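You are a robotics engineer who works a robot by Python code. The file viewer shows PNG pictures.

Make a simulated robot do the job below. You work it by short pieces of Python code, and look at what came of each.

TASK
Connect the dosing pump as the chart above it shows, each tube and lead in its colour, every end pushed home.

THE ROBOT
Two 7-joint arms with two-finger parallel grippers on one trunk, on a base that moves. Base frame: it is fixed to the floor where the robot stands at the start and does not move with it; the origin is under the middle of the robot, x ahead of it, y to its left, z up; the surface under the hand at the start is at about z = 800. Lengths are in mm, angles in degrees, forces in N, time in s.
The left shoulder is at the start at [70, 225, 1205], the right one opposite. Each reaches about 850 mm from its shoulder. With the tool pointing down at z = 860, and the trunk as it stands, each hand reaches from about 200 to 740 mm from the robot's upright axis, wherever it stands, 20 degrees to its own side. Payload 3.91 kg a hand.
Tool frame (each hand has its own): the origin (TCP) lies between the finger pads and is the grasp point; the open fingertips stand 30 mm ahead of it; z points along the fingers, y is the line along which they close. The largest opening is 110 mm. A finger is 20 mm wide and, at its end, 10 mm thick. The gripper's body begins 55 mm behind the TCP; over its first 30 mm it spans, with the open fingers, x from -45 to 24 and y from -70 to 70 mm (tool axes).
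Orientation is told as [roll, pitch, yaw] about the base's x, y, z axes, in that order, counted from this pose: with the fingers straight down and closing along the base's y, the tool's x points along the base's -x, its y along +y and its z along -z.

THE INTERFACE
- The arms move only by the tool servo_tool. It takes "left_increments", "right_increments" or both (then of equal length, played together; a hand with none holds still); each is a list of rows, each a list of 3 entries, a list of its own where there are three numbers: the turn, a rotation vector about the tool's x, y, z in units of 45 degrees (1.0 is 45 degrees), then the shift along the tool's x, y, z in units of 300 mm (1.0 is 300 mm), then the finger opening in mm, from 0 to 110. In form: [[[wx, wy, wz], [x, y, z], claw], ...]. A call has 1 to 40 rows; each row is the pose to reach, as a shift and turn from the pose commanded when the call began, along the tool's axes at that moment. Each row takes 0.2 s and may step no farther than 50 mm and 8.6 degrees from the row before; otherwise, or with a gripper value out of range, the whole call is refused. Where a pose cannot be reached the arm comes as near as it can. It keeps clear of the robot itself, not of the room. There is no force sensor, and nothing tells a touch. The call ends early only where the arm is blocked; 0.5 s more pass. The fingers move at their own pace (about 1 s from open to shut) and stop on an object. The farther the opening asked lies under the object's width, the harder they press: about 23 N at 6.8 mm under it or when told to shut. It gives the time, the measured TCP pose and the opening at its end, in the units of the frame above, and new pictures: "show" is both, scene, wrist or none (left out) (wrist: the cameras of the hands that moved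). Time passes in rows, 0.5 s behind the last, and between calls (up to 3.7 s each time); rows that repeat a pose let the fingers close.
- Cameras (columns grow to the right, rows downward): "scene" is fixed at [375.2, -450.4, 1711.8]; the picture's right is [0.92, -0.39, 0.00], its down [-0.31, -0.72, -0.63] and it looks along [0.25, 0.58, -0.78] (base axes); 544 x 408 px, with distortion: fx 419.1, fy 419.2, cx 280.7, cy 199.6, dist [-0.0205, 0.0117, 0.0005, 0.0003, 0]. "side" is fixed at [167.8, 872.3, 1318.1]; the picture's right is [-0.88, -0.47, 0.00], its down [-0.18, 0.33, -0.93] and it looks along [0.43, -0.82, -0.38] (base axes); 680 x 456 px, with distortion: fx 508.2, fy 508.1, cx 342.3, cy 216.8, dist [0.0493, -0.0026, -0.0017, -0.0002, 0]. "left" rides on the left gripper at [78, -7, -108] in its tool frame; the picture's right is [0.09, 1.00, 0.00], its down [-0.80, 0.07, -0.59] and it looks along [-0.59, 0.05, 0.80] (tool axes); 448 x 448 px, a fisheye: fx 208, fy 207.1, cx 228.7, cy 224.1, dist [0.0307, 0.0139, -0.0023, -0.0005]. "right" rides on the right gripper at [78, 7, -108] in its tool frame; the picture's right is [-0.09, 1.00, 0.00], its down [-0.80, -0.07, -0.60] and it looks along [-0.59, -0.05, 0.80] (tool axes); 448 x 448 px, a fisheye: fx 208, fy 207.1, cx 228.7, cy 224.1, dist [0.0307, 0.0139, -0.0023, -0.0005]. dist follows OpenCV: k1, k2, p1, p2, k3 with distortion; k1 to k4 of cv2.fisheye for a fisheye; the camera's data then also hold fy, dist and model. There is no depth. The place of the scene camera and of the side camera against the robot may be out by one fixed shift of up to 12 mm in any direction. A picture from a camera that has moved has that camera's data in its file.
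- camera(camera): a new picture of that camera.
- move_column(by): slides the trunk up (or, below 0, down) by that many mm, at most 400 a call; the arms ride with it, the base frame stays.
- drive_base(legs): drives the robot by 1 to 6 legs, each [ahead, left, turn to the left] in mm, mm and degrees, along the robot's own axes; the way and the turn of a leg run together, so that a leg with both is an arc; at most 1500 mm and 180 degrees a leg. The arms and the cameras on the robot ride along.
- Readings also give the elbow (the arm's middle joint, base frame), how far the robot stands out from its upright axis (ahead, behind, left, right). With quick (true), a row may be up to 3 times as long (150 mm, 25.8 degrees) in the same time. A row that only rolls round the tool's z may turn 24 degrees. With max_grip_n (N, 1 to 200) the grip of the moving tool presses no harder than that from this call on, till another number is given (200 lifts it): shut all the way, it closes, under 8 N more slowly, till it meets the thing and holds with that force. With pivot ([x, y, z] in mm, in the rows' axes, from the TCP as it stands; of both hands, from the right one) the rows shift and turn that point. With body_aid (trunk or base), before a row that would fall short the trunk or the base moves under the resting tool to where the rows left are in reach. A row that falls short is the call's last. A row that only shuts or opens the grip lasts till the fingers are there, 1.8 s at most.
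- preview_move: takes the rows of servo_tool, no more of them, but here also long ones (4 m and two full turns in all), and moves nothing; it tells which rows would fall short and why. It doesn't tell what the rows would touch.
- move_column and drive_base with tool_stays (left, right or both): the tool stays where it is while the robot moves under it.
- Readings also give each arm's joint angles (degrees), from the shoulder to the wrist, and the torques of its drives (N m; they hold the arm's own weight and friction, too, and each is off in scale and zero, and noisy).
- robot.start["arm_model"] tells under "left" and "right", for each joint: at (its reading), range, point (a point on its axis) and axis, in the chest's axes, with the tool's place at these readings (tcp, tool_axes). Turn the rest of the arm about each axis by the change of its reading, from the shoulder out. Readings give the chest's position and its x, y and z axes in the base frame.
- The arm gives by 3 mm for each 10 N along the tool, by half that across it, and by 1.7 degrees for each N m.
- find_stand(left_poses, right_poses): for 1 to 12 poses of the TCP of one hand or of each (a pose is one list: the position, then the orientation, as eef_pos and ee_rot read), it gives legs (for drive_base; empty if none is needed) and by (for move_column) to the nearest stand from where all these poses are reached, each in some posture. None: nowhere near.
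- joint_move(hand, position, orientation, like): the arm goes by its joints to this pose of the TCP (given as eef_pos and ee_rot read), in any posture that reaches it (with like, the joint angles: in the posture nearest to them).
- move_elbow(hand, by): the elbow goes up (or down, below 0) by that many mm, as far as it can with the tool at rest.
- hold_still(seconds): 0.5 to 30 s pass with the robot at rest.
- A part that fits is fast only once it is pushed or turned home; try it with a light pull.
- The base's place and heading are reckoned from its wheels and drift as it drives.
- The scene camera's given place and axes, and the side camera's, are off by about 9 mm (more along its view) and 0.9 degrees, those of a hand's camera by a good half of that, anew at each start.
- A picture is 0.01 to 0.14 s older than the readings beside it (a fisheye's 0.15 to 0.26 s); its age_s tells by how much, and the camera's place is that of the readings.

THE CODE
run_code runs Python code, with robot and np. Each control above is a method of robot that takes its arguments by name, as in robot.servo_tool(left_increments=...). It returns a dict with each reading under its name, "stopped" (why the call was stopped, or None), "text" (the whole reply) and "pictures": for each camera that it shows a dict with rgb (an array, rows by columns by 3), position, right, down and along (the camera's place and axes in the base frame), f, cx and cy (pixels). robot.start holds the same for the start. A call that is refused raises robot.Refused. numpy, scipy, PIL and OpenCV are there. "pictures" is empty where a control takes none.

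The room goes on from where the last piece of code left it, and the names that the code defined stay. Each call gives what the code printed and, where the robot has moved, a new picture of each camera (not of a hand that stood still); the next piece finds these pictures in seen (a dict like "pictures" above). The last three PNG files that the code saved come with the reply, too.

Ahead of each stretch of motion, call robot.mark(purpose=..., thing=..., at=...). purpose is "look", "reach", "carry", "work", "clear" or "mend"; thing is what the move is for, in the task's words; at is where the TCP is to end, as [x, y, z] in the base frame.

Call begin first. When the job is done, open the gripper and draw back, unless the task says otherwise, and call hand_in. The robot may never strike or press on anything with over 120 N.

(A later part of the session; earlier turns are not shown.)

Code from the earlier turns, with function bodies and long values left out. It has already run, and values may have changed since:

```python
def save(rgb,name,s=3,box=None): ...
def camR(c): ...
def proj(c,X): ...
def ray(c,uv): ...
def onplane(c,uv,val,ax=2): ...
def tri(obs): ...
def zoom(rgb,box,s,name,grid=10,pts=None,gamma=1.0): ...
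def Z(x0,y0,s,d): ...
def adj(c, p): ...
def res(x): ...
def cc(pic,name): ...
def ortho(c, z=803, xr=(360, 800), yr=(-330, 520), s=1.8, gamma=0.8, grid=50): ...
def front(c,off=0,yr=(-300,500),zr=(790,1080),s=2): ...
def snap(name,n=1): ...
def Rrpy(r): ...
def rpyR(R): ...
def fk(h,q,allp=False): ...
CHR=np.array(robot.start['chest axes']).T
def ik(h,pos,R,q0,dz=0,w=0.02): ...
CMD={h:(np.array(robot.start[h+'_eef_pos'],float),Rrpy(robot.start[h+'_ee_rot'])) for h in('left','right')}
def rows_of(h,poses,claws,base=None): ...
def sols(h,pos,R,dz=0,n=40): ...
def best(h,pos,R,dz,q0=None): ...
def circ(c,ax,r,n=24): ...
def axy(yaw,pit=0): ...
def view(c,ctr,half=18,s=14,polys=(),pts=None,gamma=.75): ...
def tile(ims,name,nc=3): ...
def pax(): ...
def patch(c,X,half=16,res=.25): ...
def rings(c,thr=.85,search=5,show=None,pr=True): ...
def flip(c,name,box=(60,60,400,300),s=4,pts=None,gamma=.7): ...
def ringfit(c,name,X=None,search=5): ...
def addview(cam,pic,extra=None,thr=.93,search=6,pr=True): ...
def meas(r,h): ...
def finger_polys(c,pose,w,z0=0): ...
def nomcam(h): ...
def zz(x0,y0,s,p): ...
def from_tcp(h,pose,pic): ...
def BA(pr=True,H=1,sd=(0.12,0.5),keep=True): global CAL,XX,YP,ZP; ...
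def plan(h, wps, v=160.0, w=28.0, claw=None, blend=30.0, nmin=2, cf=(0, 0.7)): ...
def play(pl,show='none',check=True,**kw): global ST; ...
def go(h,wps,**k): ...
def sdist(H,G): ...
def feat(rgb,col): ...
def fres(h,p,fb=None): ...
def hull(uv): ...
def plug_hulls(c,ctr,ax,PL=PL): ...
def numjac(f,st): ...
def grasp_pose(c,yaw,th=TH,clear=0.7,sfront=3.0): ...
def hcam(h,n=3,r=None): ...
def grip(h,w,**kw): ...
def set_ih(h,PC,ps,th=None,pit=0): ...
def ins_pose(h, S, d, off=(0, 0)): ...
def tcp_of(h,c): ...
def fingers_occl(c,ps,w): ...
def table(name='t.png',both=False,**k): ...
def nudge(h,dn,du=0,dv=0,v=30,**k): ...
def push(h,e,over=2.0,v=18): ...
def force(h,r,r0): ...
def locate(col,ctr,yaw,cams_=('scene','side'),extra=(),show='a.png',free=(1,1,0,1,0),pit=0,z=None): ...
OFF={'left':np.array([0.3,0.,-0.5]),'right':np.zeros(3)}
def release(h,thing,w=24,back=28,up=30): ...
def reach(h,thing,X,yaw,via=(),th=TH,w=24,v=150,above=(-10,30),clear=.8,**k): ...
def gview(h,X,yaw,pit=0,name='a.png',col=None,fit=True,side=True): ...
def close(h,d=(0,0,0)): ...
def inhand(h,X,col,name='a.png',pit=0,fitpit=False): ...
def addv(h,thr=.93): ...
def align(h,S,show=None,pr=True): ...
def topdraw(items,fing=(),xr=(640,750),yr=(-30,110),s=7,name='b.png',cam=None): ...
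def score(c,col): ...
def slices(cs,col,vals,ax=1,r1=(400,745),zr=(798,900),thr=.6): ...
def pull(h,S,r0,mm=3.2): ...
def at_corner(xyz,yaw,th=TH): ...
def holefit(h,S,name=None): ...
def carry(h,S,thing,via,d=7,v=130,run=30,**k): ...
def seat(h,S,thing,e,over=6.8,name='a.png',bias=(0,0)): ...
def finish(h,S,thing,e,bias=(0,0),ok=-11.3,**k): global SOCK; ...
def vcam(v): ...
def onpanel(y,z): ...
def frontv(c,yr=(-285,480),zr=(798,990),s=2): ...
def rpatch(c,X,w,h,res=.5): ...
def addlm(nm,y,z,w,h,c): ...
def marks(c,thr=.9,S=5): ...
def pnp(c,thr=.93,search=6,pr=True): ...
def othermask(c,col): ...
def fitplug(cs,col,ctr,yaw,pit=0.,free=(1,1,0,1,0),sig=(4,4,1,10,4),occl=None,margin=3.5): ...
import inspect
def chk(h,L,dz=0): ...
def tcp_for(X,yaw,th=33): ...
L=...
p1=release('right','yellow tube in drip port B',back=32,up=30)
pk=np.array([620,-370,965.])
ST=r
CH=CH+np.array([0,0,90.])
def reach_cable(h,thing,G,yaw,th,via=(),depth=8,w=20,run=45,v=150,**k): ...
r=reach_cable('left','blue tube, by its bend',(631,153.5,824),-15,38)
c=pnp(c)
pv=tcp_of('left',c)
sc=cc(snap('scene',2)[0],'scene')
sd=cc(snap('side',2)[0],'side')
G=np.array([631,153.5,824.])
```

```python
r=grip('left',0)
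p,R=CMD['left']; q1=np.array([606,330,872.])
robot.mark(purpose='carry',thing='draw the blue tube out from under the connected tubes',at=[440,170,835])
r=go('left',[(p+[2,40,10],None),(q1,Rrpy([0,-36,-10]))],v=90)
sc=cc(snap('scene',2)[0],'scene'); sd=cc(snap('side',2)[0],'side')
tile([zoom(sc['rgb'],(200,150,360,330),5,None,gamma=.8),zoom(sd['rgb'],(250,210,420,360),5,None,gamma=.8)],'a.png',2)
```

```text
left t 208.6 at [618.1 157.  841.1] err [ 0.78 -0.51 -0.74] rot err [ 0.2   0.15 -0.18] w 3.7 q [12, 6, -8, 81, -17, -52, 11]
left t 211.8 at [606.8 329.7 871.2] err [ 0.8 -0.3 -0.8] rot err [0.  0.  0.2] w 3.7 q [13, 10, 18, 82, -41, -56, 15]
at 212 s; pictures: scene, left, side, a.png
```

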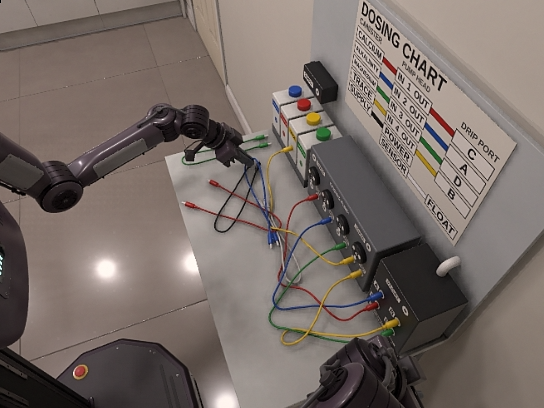

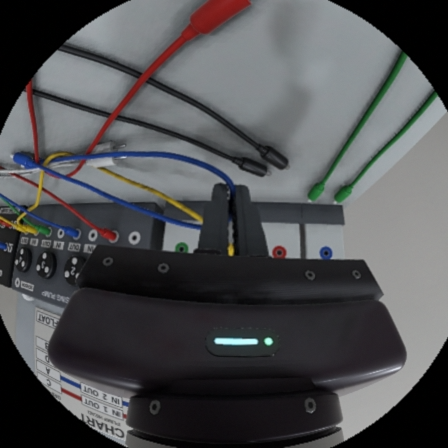

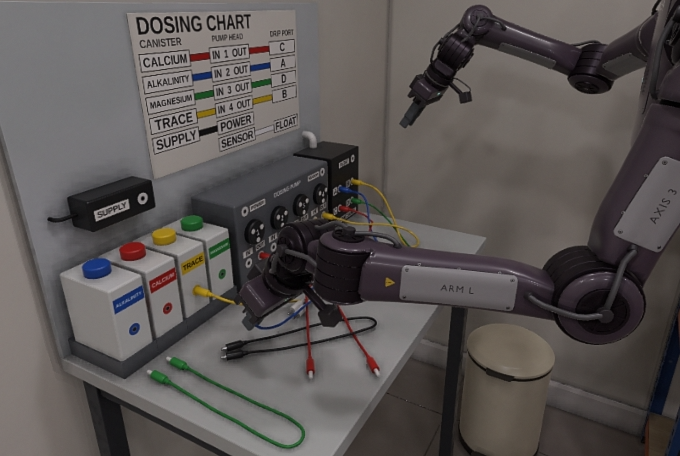

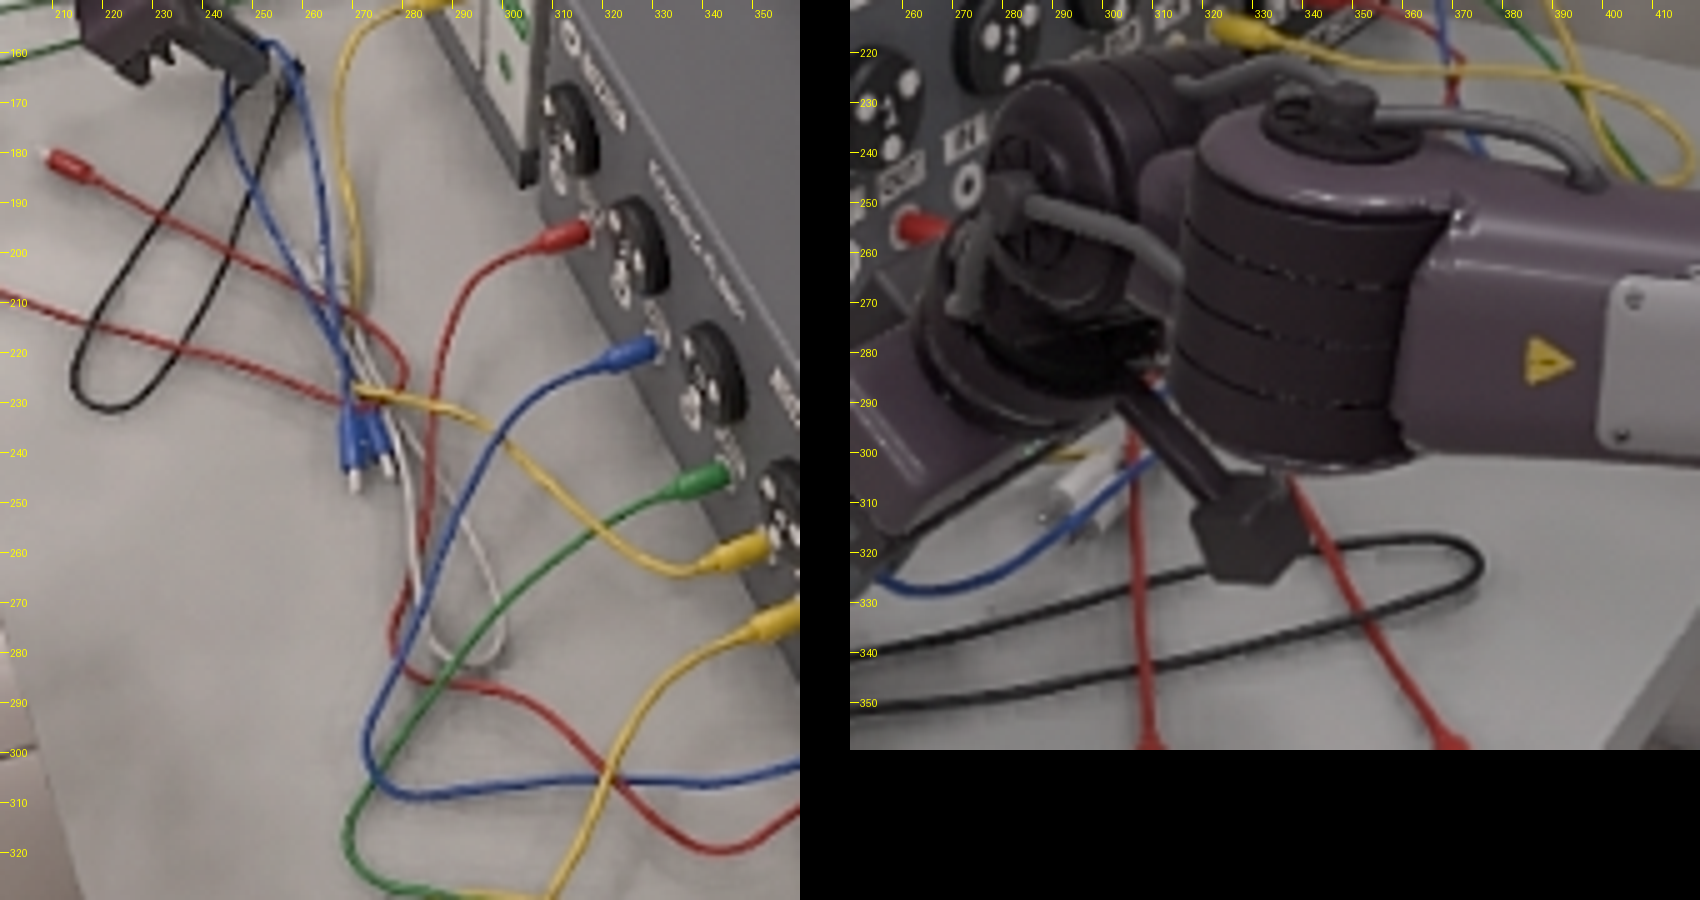

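```python
table('t.png',xr=(380,780))
sc=cc(snap('scene',6)[0],'scene'); c,ps,pic=hcam('left',6); c=pnp(c); cl_=c
tile([zoom(sc['rgb'],(250,195,300,255),14,None,gamma=.8),flip(c,None,(0,110,140,230),7)],'a.png',2)
for col in 'BYR':
    slices([sc,cl_],col,[80,90,100,110,120,130,140,150,160,180,200,220],ax=1,r1=(500,720),zr=(798,900))
```

```text
pnp ['IN1', 'IN2', 'SENSOR', 'lOUT2', 'lIN3', 'lOUT3', 'lIN4', 'lOUT4', 'lSEN'] res px [[-0.03, 0.02], [0.02, -0.01], [-0.03, 0.01], [0.11, -0.07], [0.04, -0.03], [-0.01, 0.03], [0.01, -0.02], [-0.05, 0.08], [0.02, -0.02]]
B {80: [(587, 809), (603, 810), (586, 854)], 90: [(593, 807), (585, 857)], 100: [(594, 810), (589, 860)], 110: [(602, 804), (592, 814), (590, 863)], 120: [(595, 814), (590, 866)], 130: [(600, 819), (591, 868)], 140: [(603, 807), (600, 823), (586, 869), (597, 872)], 150: [(604, 808), (599, 814), (600, 826), (599, 875)], 160: [(604, 809), (601, 830), (584, 877), (602, 877)], 180: [(612, 805), (602, 810), (610, 834), (595, 836), (609, 880), (583, 881)], 200: [(617, 802), (599, 817), (597, 820), (616, 840), (592, 845), (582, 885), (613, 885)], 220: [(624, 800), (598, 817), (622, 848), (589, 852), (582, 889)]}
Y {80: [(636, 824), (633, 831), (591, 876)], 90: [(626, 828)], 100: [(618, 825)], 110: [(610, 818)], 120: [(609, 800), (605, 806), (602, 820), (601, 889)], 130: [(607, 799), (606, 885)], 140: [(608, 886)], 150: [], 160: [], 180: [], 200: [(634, 813)], 220: [(641, 821)]}
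R {80: [(625, 822), (607, 882)], 90: [(632, 827)], 100: [(606, 830), (638, 830), (608, 887)], 110: [(623, 833), (579, 835), (645, 835), (603, 888)], 120: [(646, 800), (588, 810), (622, 837), (653, 840), (571, 839)], 130: [(582, 809), (635, 805), (633, 808), (618, 841), (553, 843), (664, 846), (671, 851), (717, 858)], 140: [(631, 808), (573, 808), (612, 844), (704, 856), (575, 891)], 150: [(627, 808), (565, 808), (610, 846), (718, 854), (570, 891)], 160: [(621, 811), (555, 807), (563, 892)], 180: [(534, 806), (572, 857), (577, 857), (551, 893)], 200: [(515, 805), (595, 811), (556, 864), (565, 864)], 220: [(584, 808), (543, 858), (535, 872)]}
at 212 s; pictures: t.png, a.png
```

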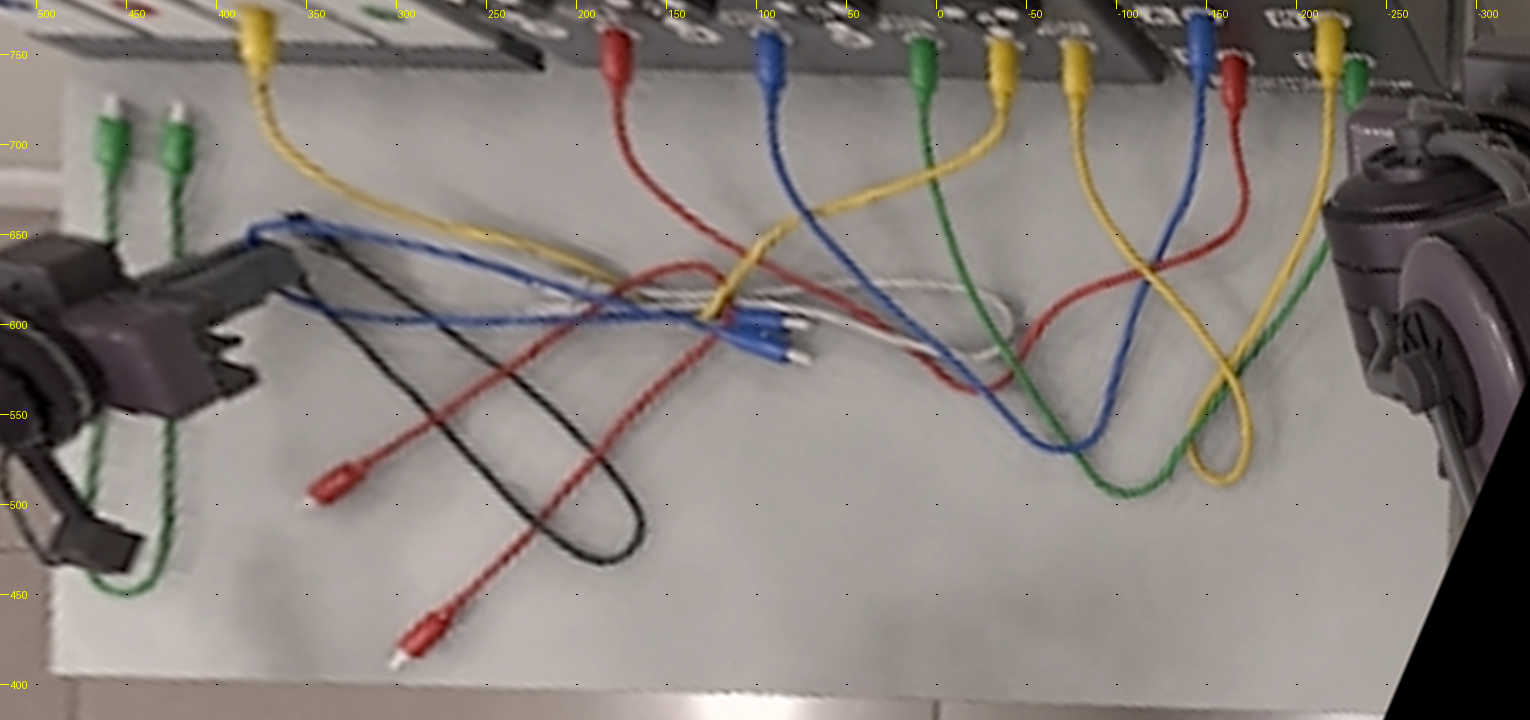

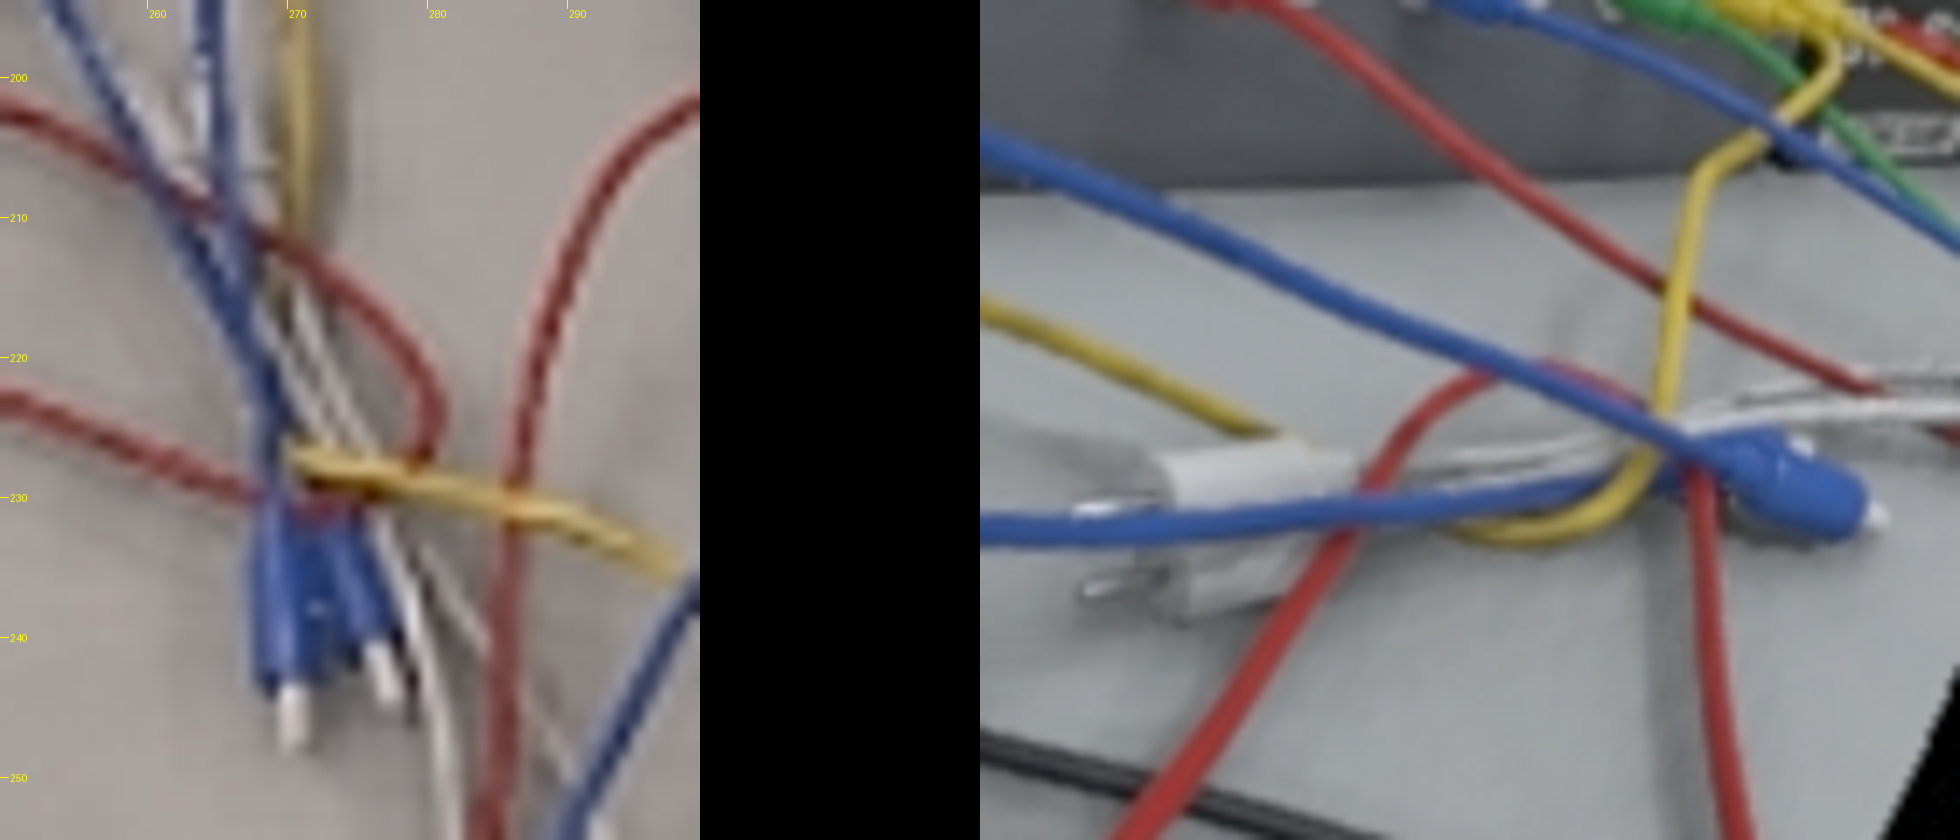

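```python
r=go('left',[((598,300,955),Rrpy([10,-33,-8])),((590,250,1035),Rrpy([20,-30,-5])),((580,235,1105),Rrpy([25,-30,-3]))],v=110,blend=40)
robot.hold_still(seconds=0.5) if False else None
sc=cc(snap('scene',2)[0],'scene'); sd=cc(snap('side',2)[0],'side')
tile([zoom(sc['rgb'],(180,120,360,300),5,None,gamma=.8),zoom(sd['rgb'],(230,150,410,380),4,None,gamma=.8)],'a.png',2)
```

```text
left t 215.6 at [ 579.9  235.5 1106.3] err [-0.1  0.5  1.3] rot err [ 0. -0. -0.] w 3.7 q [30, 17, -17, 108, -20, -110, 34]
at 217 s; pictures: scene, left, side, a.png
```

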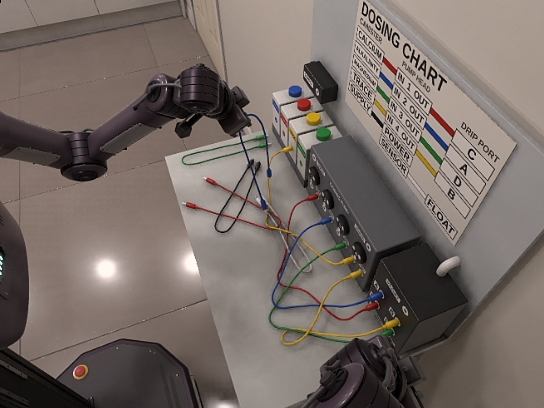

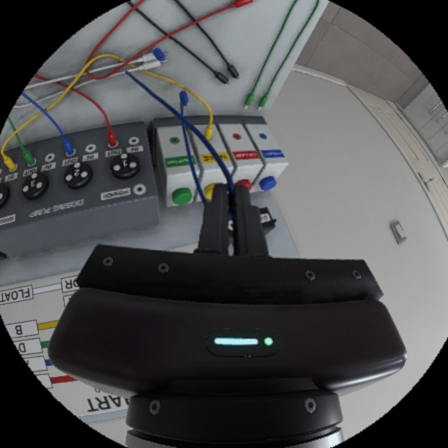

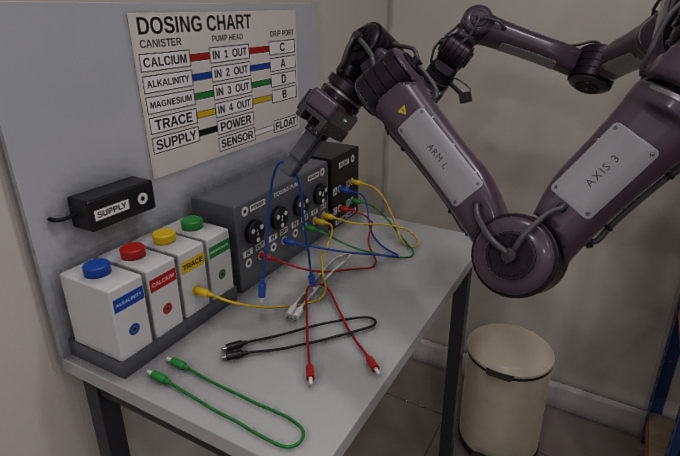

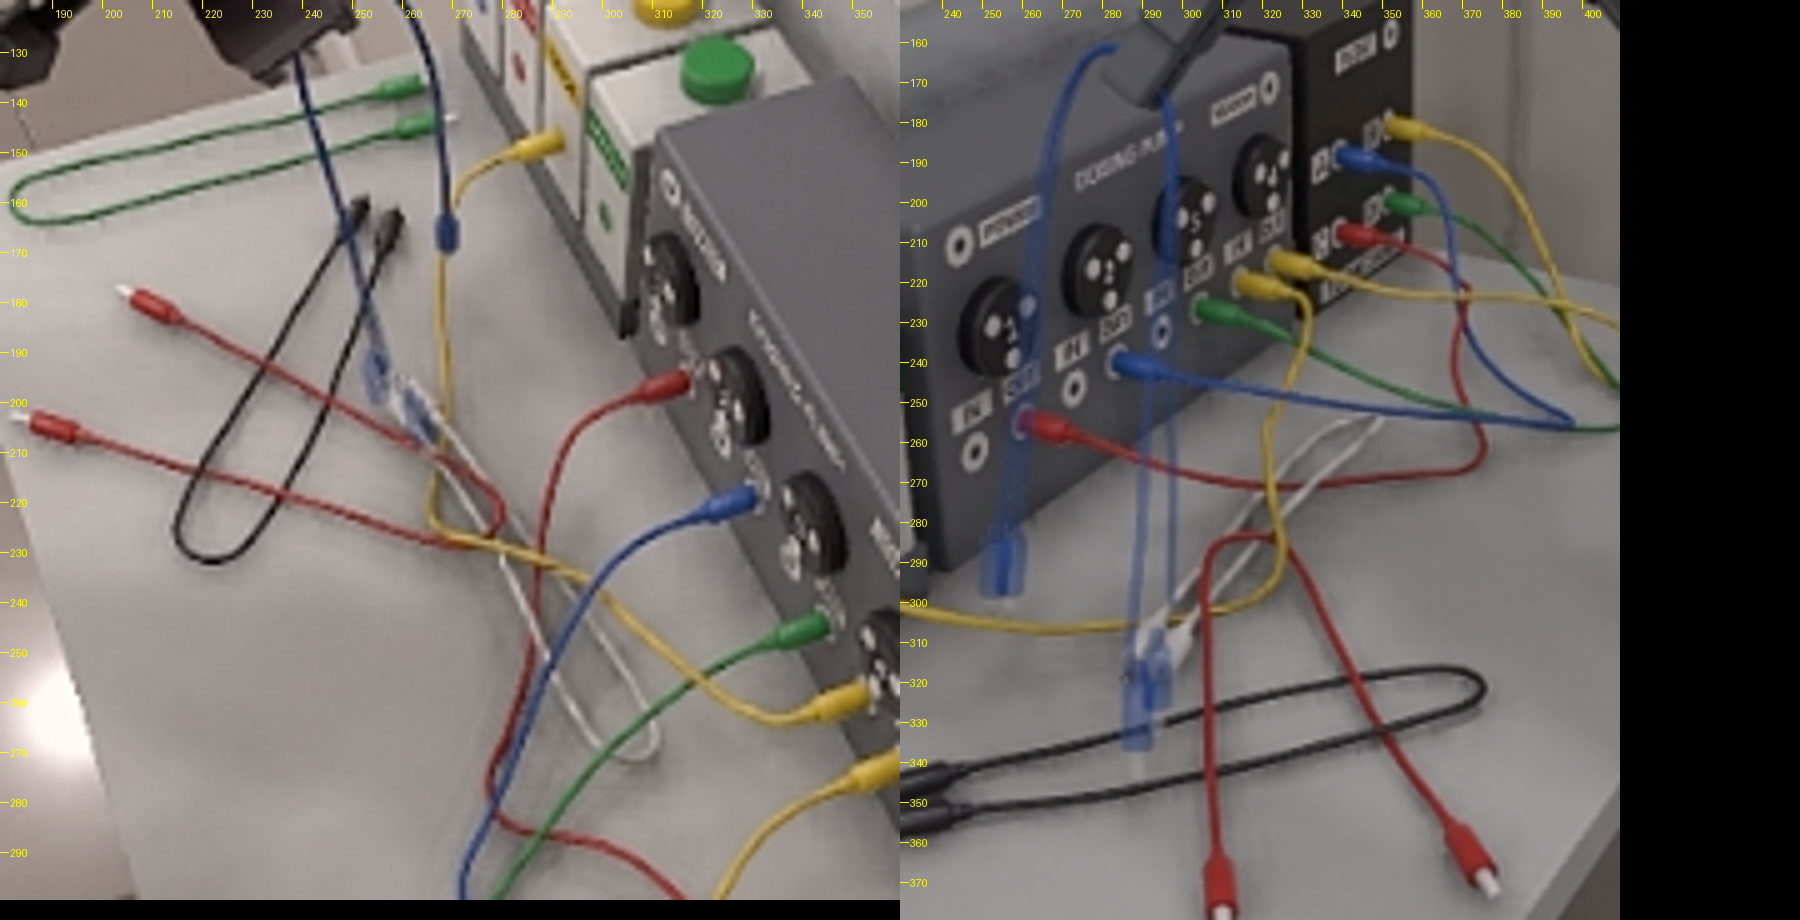

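```python
for i in range(2):
    sc=cc(snap('scene',1)[0],'scene'); pic,r_,_=snap('side',1); sd=cc(pic,'side'); print(r_['time_s'] if 'time_s' in r_ else r_['text'][:100])
    slices([sc,sd],'B',[560,570,580,590,600,610,620,630,640,650,660],ax=0,r1=(150,320),zr=(800,1120),thr=.7)
tile([zoom(sc['rgb'],(180,100,360,280),5,None,gamma=.8),zoom(sd['rgb'],(230,150,410,380),4,None,gamma=.8)],'a.png',2)
table('t.png',xr=(380,780))
```

```text
taken
B {560: [(172, 923)], 570: [(209, 944)], 580: [(241, 843), (241, 929), (244, 963), (252, 970), (246, 977)], 590: [(300, 979)], 600: [], 610: [(268, 1072), (253, 1084), (237, 1094), (235, 1096)], 620: [(179, 934), (181, 1011), (190, 1058), (240, 1081), (219, 1086), (224, 1086)], 630: [(191, 926), (236, 1055), (240, 1058)], 640: [(235, 863), (235, 951)], 650: [], 660: []}
taken
B {560: [(172, 923)], 570: [(209, 944)], 580: [(241, 843), (241, 930), (244, 963), (252, 970), (246, 978)], 590: [(300, 979)], 600: [], 610: [(252, 1085), (235, 1096)], 620: [(179, 934), (171, 960), (182, 1011), (240, 1081), (218, 1086), (224, 1086)], 630: [(191, 926), (236, 1055), (240, 1058)], 640: [(235, 863), (236, 951)], 650: [], 660: []}
at 220 s; pictures: a.png, t.png
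```

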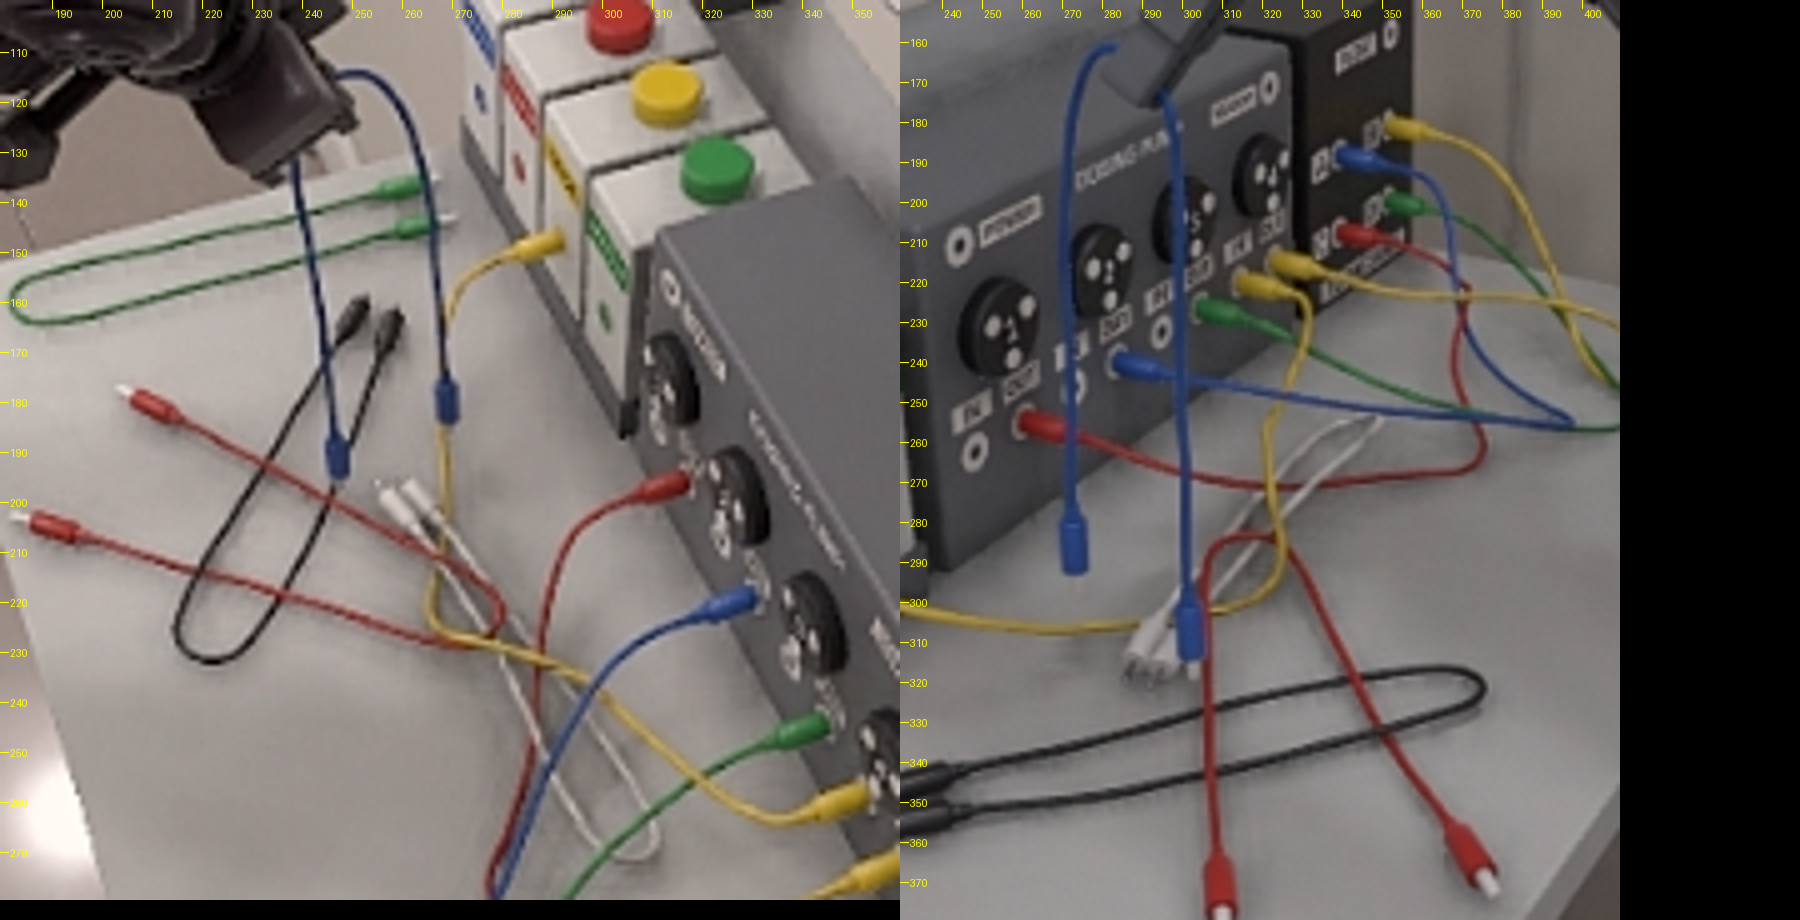

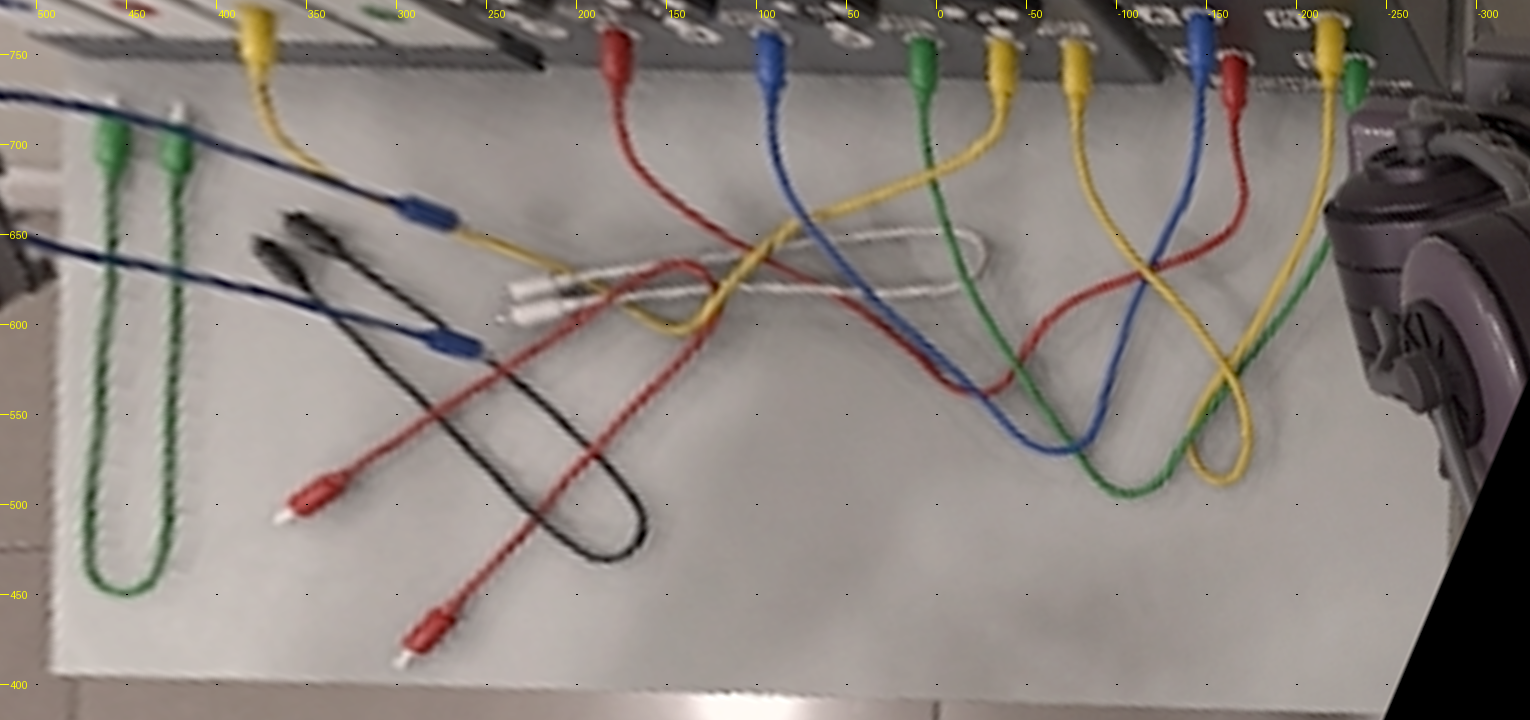

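```python
wp=[((480,90,1112),Rrpy([5,-30,-15])),((428,-105,1098),Rrpy([0,-28,-25])),((428,-50,1045),Rrpy([0,-26,-20])),((428,60,975),Rrpy([0,-24,-12])),((428,130,895),Rrpy([0,-20,-5])),((430,162,836),Rrpy([0,-15,0]))]
for p,R in wp: print(p,int(best('left',p,R,0)[0]))
po,cl=plan('left',wp,v=140,blend=45); print(len(po))
print(robot.preview_move(left_increments=rows_of('left',po,cl))['text'])
```

```text
(480, 90, 1112) 6
(428, -105, 1098) 5
(428, -50, 1045) 9
(428, 60, 975) 19
(428, 130, 895) 27
(430, 162, 836) 33
37
left hand would fall short: row 5, 6, 7, 8, 9, 10, 11, 12, 13, 14, 15, 16, 17, 18, 19, 20, 21, 22, 23, 24, 25, 26 (row 5: the arm would meet the robot's body; short by 17.0 mm and 3.0 degrees; another posture of the arm reaches the last pose; with body_aid the robot looks for a place from which the rows are in reach)
at 220 s; pictures: scene, side
```

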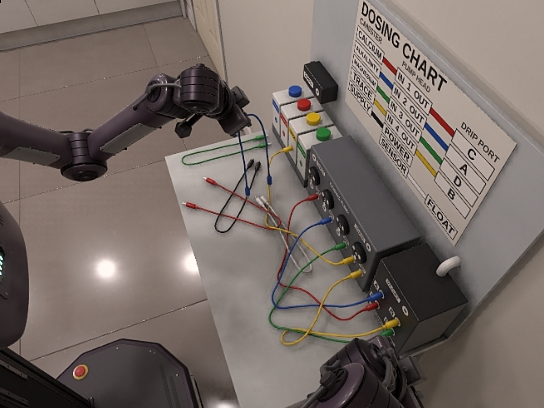

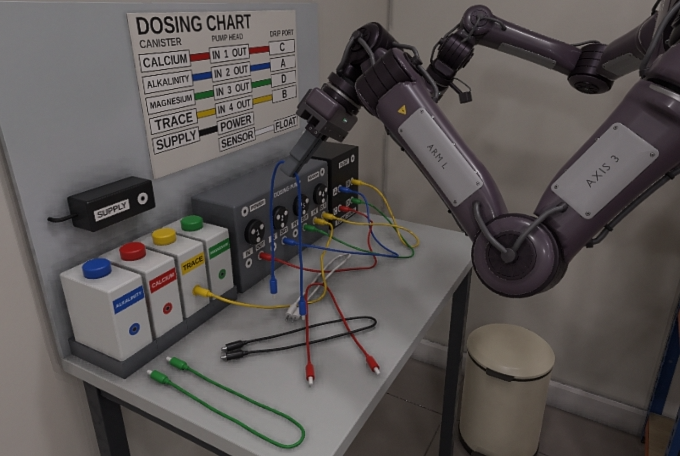

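```python
import re
def pvw(h,wp,**k):
    po,cl=plan(h,wp,**k); t=robot.preview_move(**{h+'_increments':rows_of(h,po,cl)})['text']; return t[:260]
for ro,th,yw_ in[(-10,30,-25),(-20,30,-25),(0,35,-45),(-15,35,-40),(-10,45,-30),(-25,35,-20),(0,40,-60)]:
    wp=[((545,170,1105),Rrpy([ro*.6,-th,yw_*.5])),((490,40,1100),Rrpy([ro,-th,yw_*.9])),((432,-105,1092),Rrpy([ro,-th,yw_])),((430,-50,1040),Rrpy([ro,-th,yw_*.8])),((428,60,970),Rrpy([ro*.6,-24,yw_*.5])),((428,130,895),Rrpy([0,-20,-5])),((430,162,836),Rrpy([0,-15,0]))]
    print(ro,th,yw_,[int(best('left',p,R,0)[0]) for p,R in wp],pvw('left',wp,v=140,blend=45))
```

```text
-10 30 -25 [20, 23, 14, 14, 20, 27, 33] left hand would fall short: row 4, 5, 6, 7, 8, 9, 10, 11, 12, 13, 14, 15, 16, 17, 18, 19, 20, 21, 22, 23, 24, 25, 26, 27, 28 (row 4: the arm would meet the robot's body; short by 8.0 mm and 4.0 degrees; another posture of the arm reaches the last pose; with bo
-20 30 -25 [24, 28, 24, 25, 23, 27, 33] left hand would fall short: row 4, 5, 6, 7, 8, 9, 10, 11, 12, 13, 14, 15, 16, 17, 18, 19, 20, 21, 22, 23, 24, 25, 26, 27, 28, 29, 30 (row 4: the arm would meet the robot's body; short by 8.0 mm and 4.0 degrees; another posture of the arm reaches the last pose;
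0 35 -45 [24, 24, 22, 23, 22, 27, 33] left hand would fall short: row 5, 6, 7, 8, 9, 10, 11, 12, 13, 14, 15, 16, 17, 18, 19, 20, 21, 22, 23, 24, 25, 26, 27, 28, 29, 30, 31 (row 5: the arm would meet the robot's body; short by 7.0 mm and 3.0 degrees; another posture of the arm reaches the last pose
-15 35 -40 [29, 28, 31, 25, 23, 27, 33] left hand would fall short: row 4, 5, 6, 7, 8, 9, 10, 11, 12, 13, 14, 15, 16, 17, 18, 19, 20, 21, 22, 23, 24, 25, 26, 27, 28, 29, 30, 31 (row 4: the arm would meet the robot's body; short by 7.0 mm and 4.0 degrees; another posture of the arm reaches the last p
-10 45 -30 [23, 19, 25, 21, 21, 27, 33] left hand would fall short: row 7, 8, 9, 10, 11, 12, 13, 14, 15, 16, 17, 18, 19, 20, 21, 22, 23, 24, 28 (row 7: the arm would meet the robot's body; short by 8.0 mm and 5.0 degrees; another posture of the arm reaches the last pose; with body_aid the robot look
-25 35 -20 [29, 25, 25, 23, 22, 27, 33] left hand would fall short: row 5, 6, 7, 8, 9, 10, 11, 12, 13, 14, 15, 16, 17, 18, 19, 20, 21, 22, 23, 24, 25, 26, 27, 28, 29, 30, 31 (row 5: the arm would meet the robot's body; short by 6.0 mm and 3.0 degrees; another posture of the arm reaches the last pose
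0 40 -60 [27, 25, 28, 23, 23, 27, 33] left hand would fall short: row 5, 6, 7, 8, 9, 10, 11, 12, 13, 14, 15, 16, 17, 18, 19, 20, 21, 22, 23, 24, 25, 26, 27, 28, 29, 30, 31 (row 5: the arm would meet the robot's body; short by 6.0 mm and 3.0 degrees; another posture of the arm reaches the last pose
at 220 s; pictures: scene, side
```

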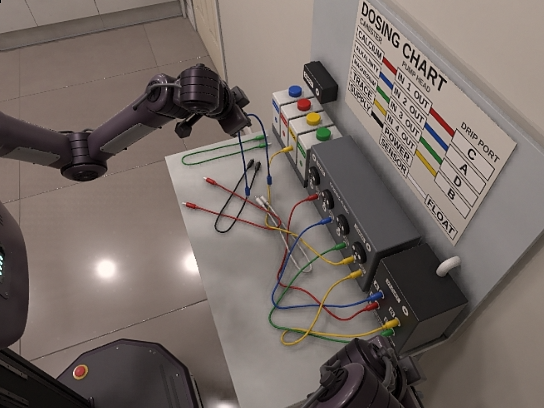

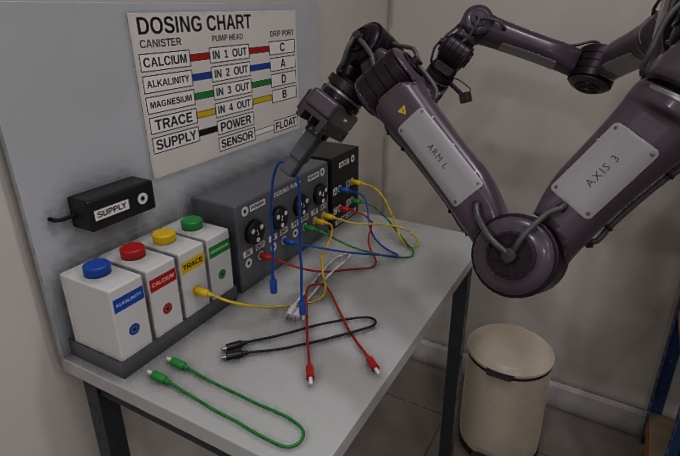

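```python
print(ST['left_elbow'])
for p,R in [CMD['left'],((490,40,1100),Rrpy([-10,-35,-35])),((432,-105,1092),Rrpy([-10,-35,-40])),((428,60,970),Rrpy([-5,-24,-20])),((430,162,836),Rrpy([0,-15,0]))]:
    S_=sols('left',np.array(p,float),R,0,n=40); S_.sort(key=lambda a:a[2][2]); print(np.round(p))
    last=-1e9
    for mg,q,el in S_:
        if el[2]-last>35: print('   ',int(mg),np.round(q).astype(int).tolist(),np.round(el)); last=el[2]
```

```text
[234.0, 307.9, 1056.1]
[ 580.  235. 1105.]
    2 [31, 6, -5, 104, -51, -113, 51] [ 239.  254. 1048.]
    6 [36, 27, -34, 107, 17, -109, 13] [ 242.  353. 1084.]
    2 [45, 34, -50, 104, 47, -112, -4] [ 263.  378. 1122.]
    0 [113, 32, -115, 98, -84, -20, 158] [ 317.  368. 1390.]
[ 490   40 1100]
    2 [19, -6, -25, 118, 52, -112, -57] [ 185.  185. 1020.]
    0 [58, 36, -46, 114, -84, -23, 111] [ 290.  390. 1173.]
    8 [67, 41, -58, 115, -76, -18, 114] [ 292.  410. 1212.]
    17 [78, 45, -72, 116, -67, -13, 117] [ 292.  424. 1255.]
    25 [90, 47, -86, 117, -59, -9, 120] [ 291.  430. 1297.]
    5 [-60, 139, 59, 119, -37, -1, 130] [ 281.  411. 1402.]
    0 [-47, 147, 43, 120, -23, 2, 137] [ 271.  377. 1459.]
[ 432 -105 1092]
    4 [8, -18, -37, 116, 14, -100, -20] [ 125.  119. 1019.]
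    0 [64, 14, -60, 109, -84, -34, 123] [ 340.  282. 1175.]
    7 [72, 18, -69, 110, -76, -28, 126] [ 350.  299. 1213.]
    17 [84, 20, -81, 112, -67, -22, 131] [ 357.  311. 1267.]
    25 [94, 21, -91, 113, -58, -16, 135] [ 357.  313. 1316.]
    25 [117, 15, -114, 115, -37, -8, 147] [ 336.  287. 1422.]
[428  60 970]
    20 [-4, 3, -29, 123, 24, -94, -16] [ 65. 230. 994.]
    0 [49, 36, -61, 117, -84, -42, 132] [ 266.  389. 1137.]
    6 [59, 39, -72, 118, -77, -38, 135] [ 282.  401. 1174.]
[430 162 836]
    22 [-7, -1, -20, 105, 55, -80, -36] [ 51. 214. 995.]
    11 [24, 39, -47, 102, -72, -55, 119] [ 183.  402. 1079.]
    17 [39, 44, -67, 103, -67, -47, 129] [ 220.  422. 1124.]
    21 [81, 39, -121, 106, -49, -29, 150] [ 309.  403. 1248.]
at 220 s; pictures: none, as the robot has not moved
```

```python
for p,rp in [((580,235,1105),[0,-45,-10]),((570,200,1110),[0,-45,-15]),((570,200,1110),[-10,-45,-25]),((560,150,1112),[-10,-50,-30]),((540,100,1112),[-10,-55,-40])]:
    print(p,rp,pvw('left',[(np.array(p,float),Rrpy(rp))]))
    S_=sols('left',np.array(p,float),Rrpy(rp),0,n=50); S_.sort(key=lambda a:a[2][2]); last=-1e9
    for mg,q,el in S_:
        if el[2]-last>35: print('   ',int(mg),np.round(q).astype(int).tolist(),np.round(el)); last=el[2]
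```

```text
(580, 235, 1105) [0, -45, -10] every row is in reach
    12 [18, -11, 6, 116, 22, -90, -39] [ 181.  170. 1020.]
    0 [32, -23, 37, 110, -80, -95, 31] [ 234.  119. 1066.]
    0 [34, 38, -11, 109, -84, -49, 98] [ 219.  406. 1107.]
    10 [42, 51, -27, 111, -73, -40, 105] [ 213.  454. 1161.]
    22 [64, 63, -58, 113, -61, -31, 113] [ 210.  485. 1239.]
    30 [88, 66, -87, 114, -53, -26, 119] [ 211.  491. 1292.]
    2 [-35, 144, 16, 117, -16, -13, 145] [ 227.  397. 1485.]
(570, 200, 1110) [0, -45, -15] left hand would fall short: row 7 (row 7: the arm would meet the robot's body; short by 4.0 mm and 5.0 degrees; another posture of the arm reaches the last pose; with body_aid the robot looks for a place from which the rows are in reach)
    10 [17, -13, 3, 118, 21, -92, -40] [ 173.  161. 1020.]
    0 [37, 39, -17, 112, -84, -46, 101] [ 228.  410. 1117.]
    8 [44, 49, -29, 113, -76, -39, 105] [ 225.  445. 1159.]
    14 [53, 56, -42, 114, -69, -35, 109] [ 223.  465. 1197.]
    21 [65, 60, -58, 115, -63, -30, 113] [ 222.  478. 1235.]
    28 [85, 63, -82, 116, -55, -26, 118] [ 222.  485. 1284.]
    27 [101, 63, -101, 116, -49, -23, 122] [ 222.  484. 1320.]
    3 [-36, 144, 20, 119, -17, -13, 143] [ 229.  398. 1483.]
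(570, 200, 1110) [-10, -45, -25] left hand would fall short: row 4, 5, 6, 7, 8, 9, 10, 11, 12, 13 (row 4: the arm would meet the robot's body; short by 6.0 mm and 8.0 degrees; another posture of the arm reaches the last pose; with body_aid the robot looks for a place from which the rows are i
    4 [28, -10, 6, 108, 60, -111, -87] [ 227.  174. 1043.]
    0 [35, 39, -9, 104, -84, -26, 83] [ 221.  412. 1113.]
    14 [42, 54, -27, 107, -70, -16, 89] [ 207.  462. 1170.]
    21 [51, 61, -40, 108, -62, -11, 92] [ 203.  480. 1206.]
    34 [77, 68, -74, 110, -49, -4, 99] [ 199.  496. 1270.]
    0 [-66, 114, 61, 111, -34, 1, 107] [ 199.  493. 1342.]
    18 [-47, 121, 36, 112, -22, 4, 114] [ 204.  475. 1396.]
    15 [-39, 131, 21, 113, -10, 6, 121] [ 211.  447. 1441.]
    4 [-34, 142, 9, 113, 3, 6, 129] [ 222.  406. 1481.]
(560, 150, 1112) [-10, -50, -30] left hand would fall short: row 4, 5, 6, 7, 8, 9, 10, 11, 12, 13, 14, 15 (row 4: the arm would meet the robot's body; short by 7.0 mm and 4.0 degrees; another posture of the arm reaches the last pose; with body_aid the robot looks for a place from which the ro
    5 [26, -15, 2, 110, 69, -109, -97] [ 216.  150. 1042.]
    0 [31, 30, -5, 108, -84, -31, 77] [ 221.  374. 1081.]
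    11 [34, 42, -17, 110, -73, -23, 82] [ 213.  423. 1118.]
    19 [40, 51, -28, 111, -64, -17, 86] [ 209.  453. 1157.]
    28 [50, 59, -44, 112, -55, -12, 90] [ 207.  475. 1199.]
    30 [63, 64, -60, 113, -48, -9, 94] [ 207.  486. 1236.]
    29 [84, 66, -86, 114, -39, -5, 99] [ 208.  492. 1281.]
    29 [104, 65, -110, 115, -31, -3, 104] [ 211.  490. 1323.]
    16 [120, 61, -130, 115, -22, -1, 109] [ 214.  480. 1364.]
    0 [133, -23, 147, 111, 68, -20, 159] [ 287.  118. 1474.]
(540, 100, 1112) [-10, -55, -40] left hand would fall short: row 4, 5, 6, 7, 8, 9, 10, 11, 12, 13, 14, 15, 16, 17 (row 4: the arm would meet the robot's body; short by 5.0 mm and 3.0 degrees; another posture of the arm reaches the last pose; with body_aid the robot looks for a place from whic
    0 [24, -16, -3, 111, 80, -115, -110] [ 207.  142. 1040.]
    13 [31, 38, -17, 112, -71, -20, 73] [ 211.  404. 1098.]
    24 [38, 49, -30, 114, -59, -13, 78] [ 210.  444. 1144.]
    29 [47, 56, -43, 115, -51, -9, 83] [ 211.  466. 1183.]
    28 [64, 62, -66, 116, -40, -5, 88] [ 214.  482. 1234.]
    27 [84, 64, -89, 116, -31, -2, 93] [ 218.  487. 1279.]
    27 [103, 63, -113, 117, -22, 0, 98] [ 222.  483. 1323.]
    8 [-57, 125, 42, 117, -9, 1, 105] [ 231.  464. 1381.]
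    2 [-42, 144, 16, 117, 15, 1, 118] [ 249.  396. 1466.]
at 220 s; pictures: scene, side
```

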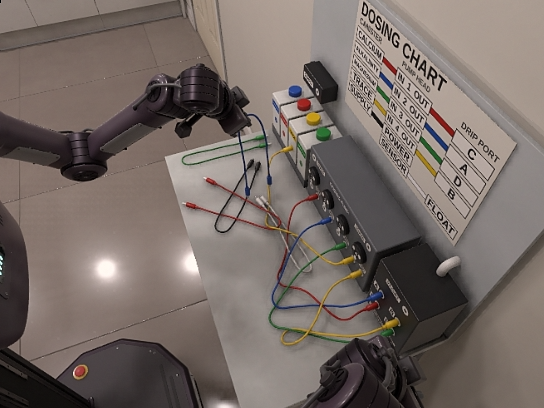

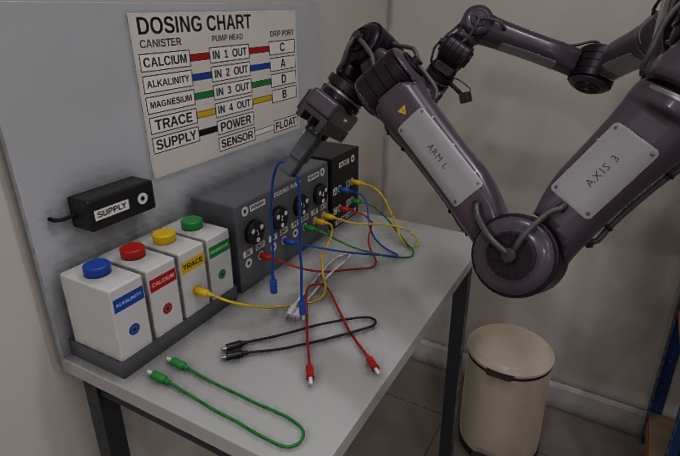

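```python
qn=np.array(ST['left_joint angles'],float)
def jsim(h,q0,q1,n=8):
    for t in np.linspace(0,1,n+1):
        p,R,al=fk(h,q0+(q1-q0)*t,True); print('  %.2f'%t,np.round(CHR@p+CH),np.round(rpyR(CHR@R)),'elbow',np.round(CHR@al[3]+CH))
for p,rp in [((470,10,1110),[-5,-30,-25]),((432,-105,1105),[0,-28,-25])]:
    q1,e_=ik('left',np.array(p,float),Rrpy(rp),np.array([82,35,-80,113,-65,-18,125.]),0,w=.01); print(p,np.round(q1),e_); jsim('left',qn,q1)
```

```text
(470, 10, 1110) [ 89.  32. -79. 116. -79. -18. 144.] 0.0010785790803914703
  0.00 [ 576.  237. 1108.] [ 25. -30.  -3.] elbow [ 230.  307. 1054.]
  0.12 [ 611.  175. 1165.] [ 25. -47. -11.] elbow [ 258.  314. 1078.]
  0.25 [ 621.  106. 1210.] [ 25. -60. -21.] elbow [ 282.  322. 1104.]
  0.38 [ 611.   39. 1235.] [ 23. -67. -31.] elbow [ 302.  329. 1134.]
  0.50 [ 587.  -16. 1237.] [ 17. -69. -37.] elbow [ 318.  336. 1165.]
  0.62 [ 556.  -49. 1216.] [  8. -65. -38.] elbow [ 329.  344. 1198.]
  0.75 [ 524.  -56. 1182.] [ -0. -56. -35.] elbow [ 335.  352. 1231.]
  0.88 [ 496.  -35. 1143.] [ -5. -44. -32.] elbow [ 337.  360. 1264.]
  1.00 [ 470.   10. 1110.] [ -5. -30. -25.] elbow [ 335.  368. 1296.]
(432, -105, 1105) [ 97.   4. -87. 103. -84. -19. 163.] 0.00235783745678088
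  0.00 [ 576.  237. 1108.] [ 25. -30.  -3.] elbow [ 230.  307. 1054.]
  0.12 [ 613.  147. 1165.] [ 21. -47.  -9.] elbow [ 265.  297. 1077.]
  0.25 [ 618.   50. 1214.] [ 13. -61. -14.] elbow [ 296.  286. 1105.]
  0.38 [ 595.  -43. 1244.] [  2. -68. -16.] elbow [ 322.  276. 1137.]
  0.50 [ 553. -119. 1248.] [ -8. -68. -20.] elbow [ 342.  266. 1173.]
  0.62 [ 505. -167. 1225.] [-12. -63. -26.] elbow [ 358.  256. 1212.]
  0.75 [ 465. -180. 1184.] [-11. -52. -31.] elbow [ 367.  246. 1252.]
  0.88 [ 440. -158. 1139.] [ -8. -40. -31.] elbow [ 371.  237. 1293.]
  1.00 [ 432. -105. 1105.] [ -0. -28. -25.] elbow [ 368.  229. 1334.]
at 220 s; pictures: none, as the robot has not moved
```

```python
p=np.array([462,-20,1112.]); rp=[-10,-35,-35]
q1,e_=ik('left',p,Rrpy(rp),np.array([88,30,-84,114,-60,-15,125.]),0,w=.01); print(np.round(q1),e_); jsim('left',qn,q1,6)
r=robot.joint_move(hand='left',position=[float(a) for a in p],orientation=[float(a) for a in rp],like=[float(a) for a in q1]); ST=r; CMD['left']=(p,Rrpy(rp))
print(r['time_s'],meas(r,'left')[0],r['left_ee_rot'],r['left_joint angles'],r['stopped'])
```

```text
[ 90.  36. -83. 118. -64. -14. 130.] 0.00029868769249373055
  0.00 [ 576.  237. 1108.] [ 25. -30.  -3.] elbow [ 230.  307. 1054.]
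  0.17 [ 618.  152. 1184.] [ 26. -52. -16.] elbow [ 266.  320. 1087.]
  0.33 [ 618.   60. 1234.] [ 27. -66. -33.] elbow [ 295.  332. 1126.]
  0.50 [ 588.  -19. 1244.] [ 24. -71. -46.] elbow [ 315.  345. 1167.]
  0.67 [ 545.  -63. 1215.] [ 11. -66. -47.] elbow [ 327.  358. 1211.]
  0.83 [ 502.  -63. 1164.] [ -3. -53. -42.] elbow [ 330.  372. 1254.]
  1.00 [ 462.  -20. 1112.] [-10. -35. -35.] elbow [ 325.  385. 1296.]
Traceback (most recent call last):
  File "code102", line 3, in <module>
    r=robot.joint_move(hand='left',position=[float(a) for a in p],orientation=[float(a) for a in rp],like=[float(a) for a in q1]); ST=r; CMD['left']=(p,Rrpy(rp))
Refused: it found no way there; nothing moved
at 220 s; pictures: scene, side
```

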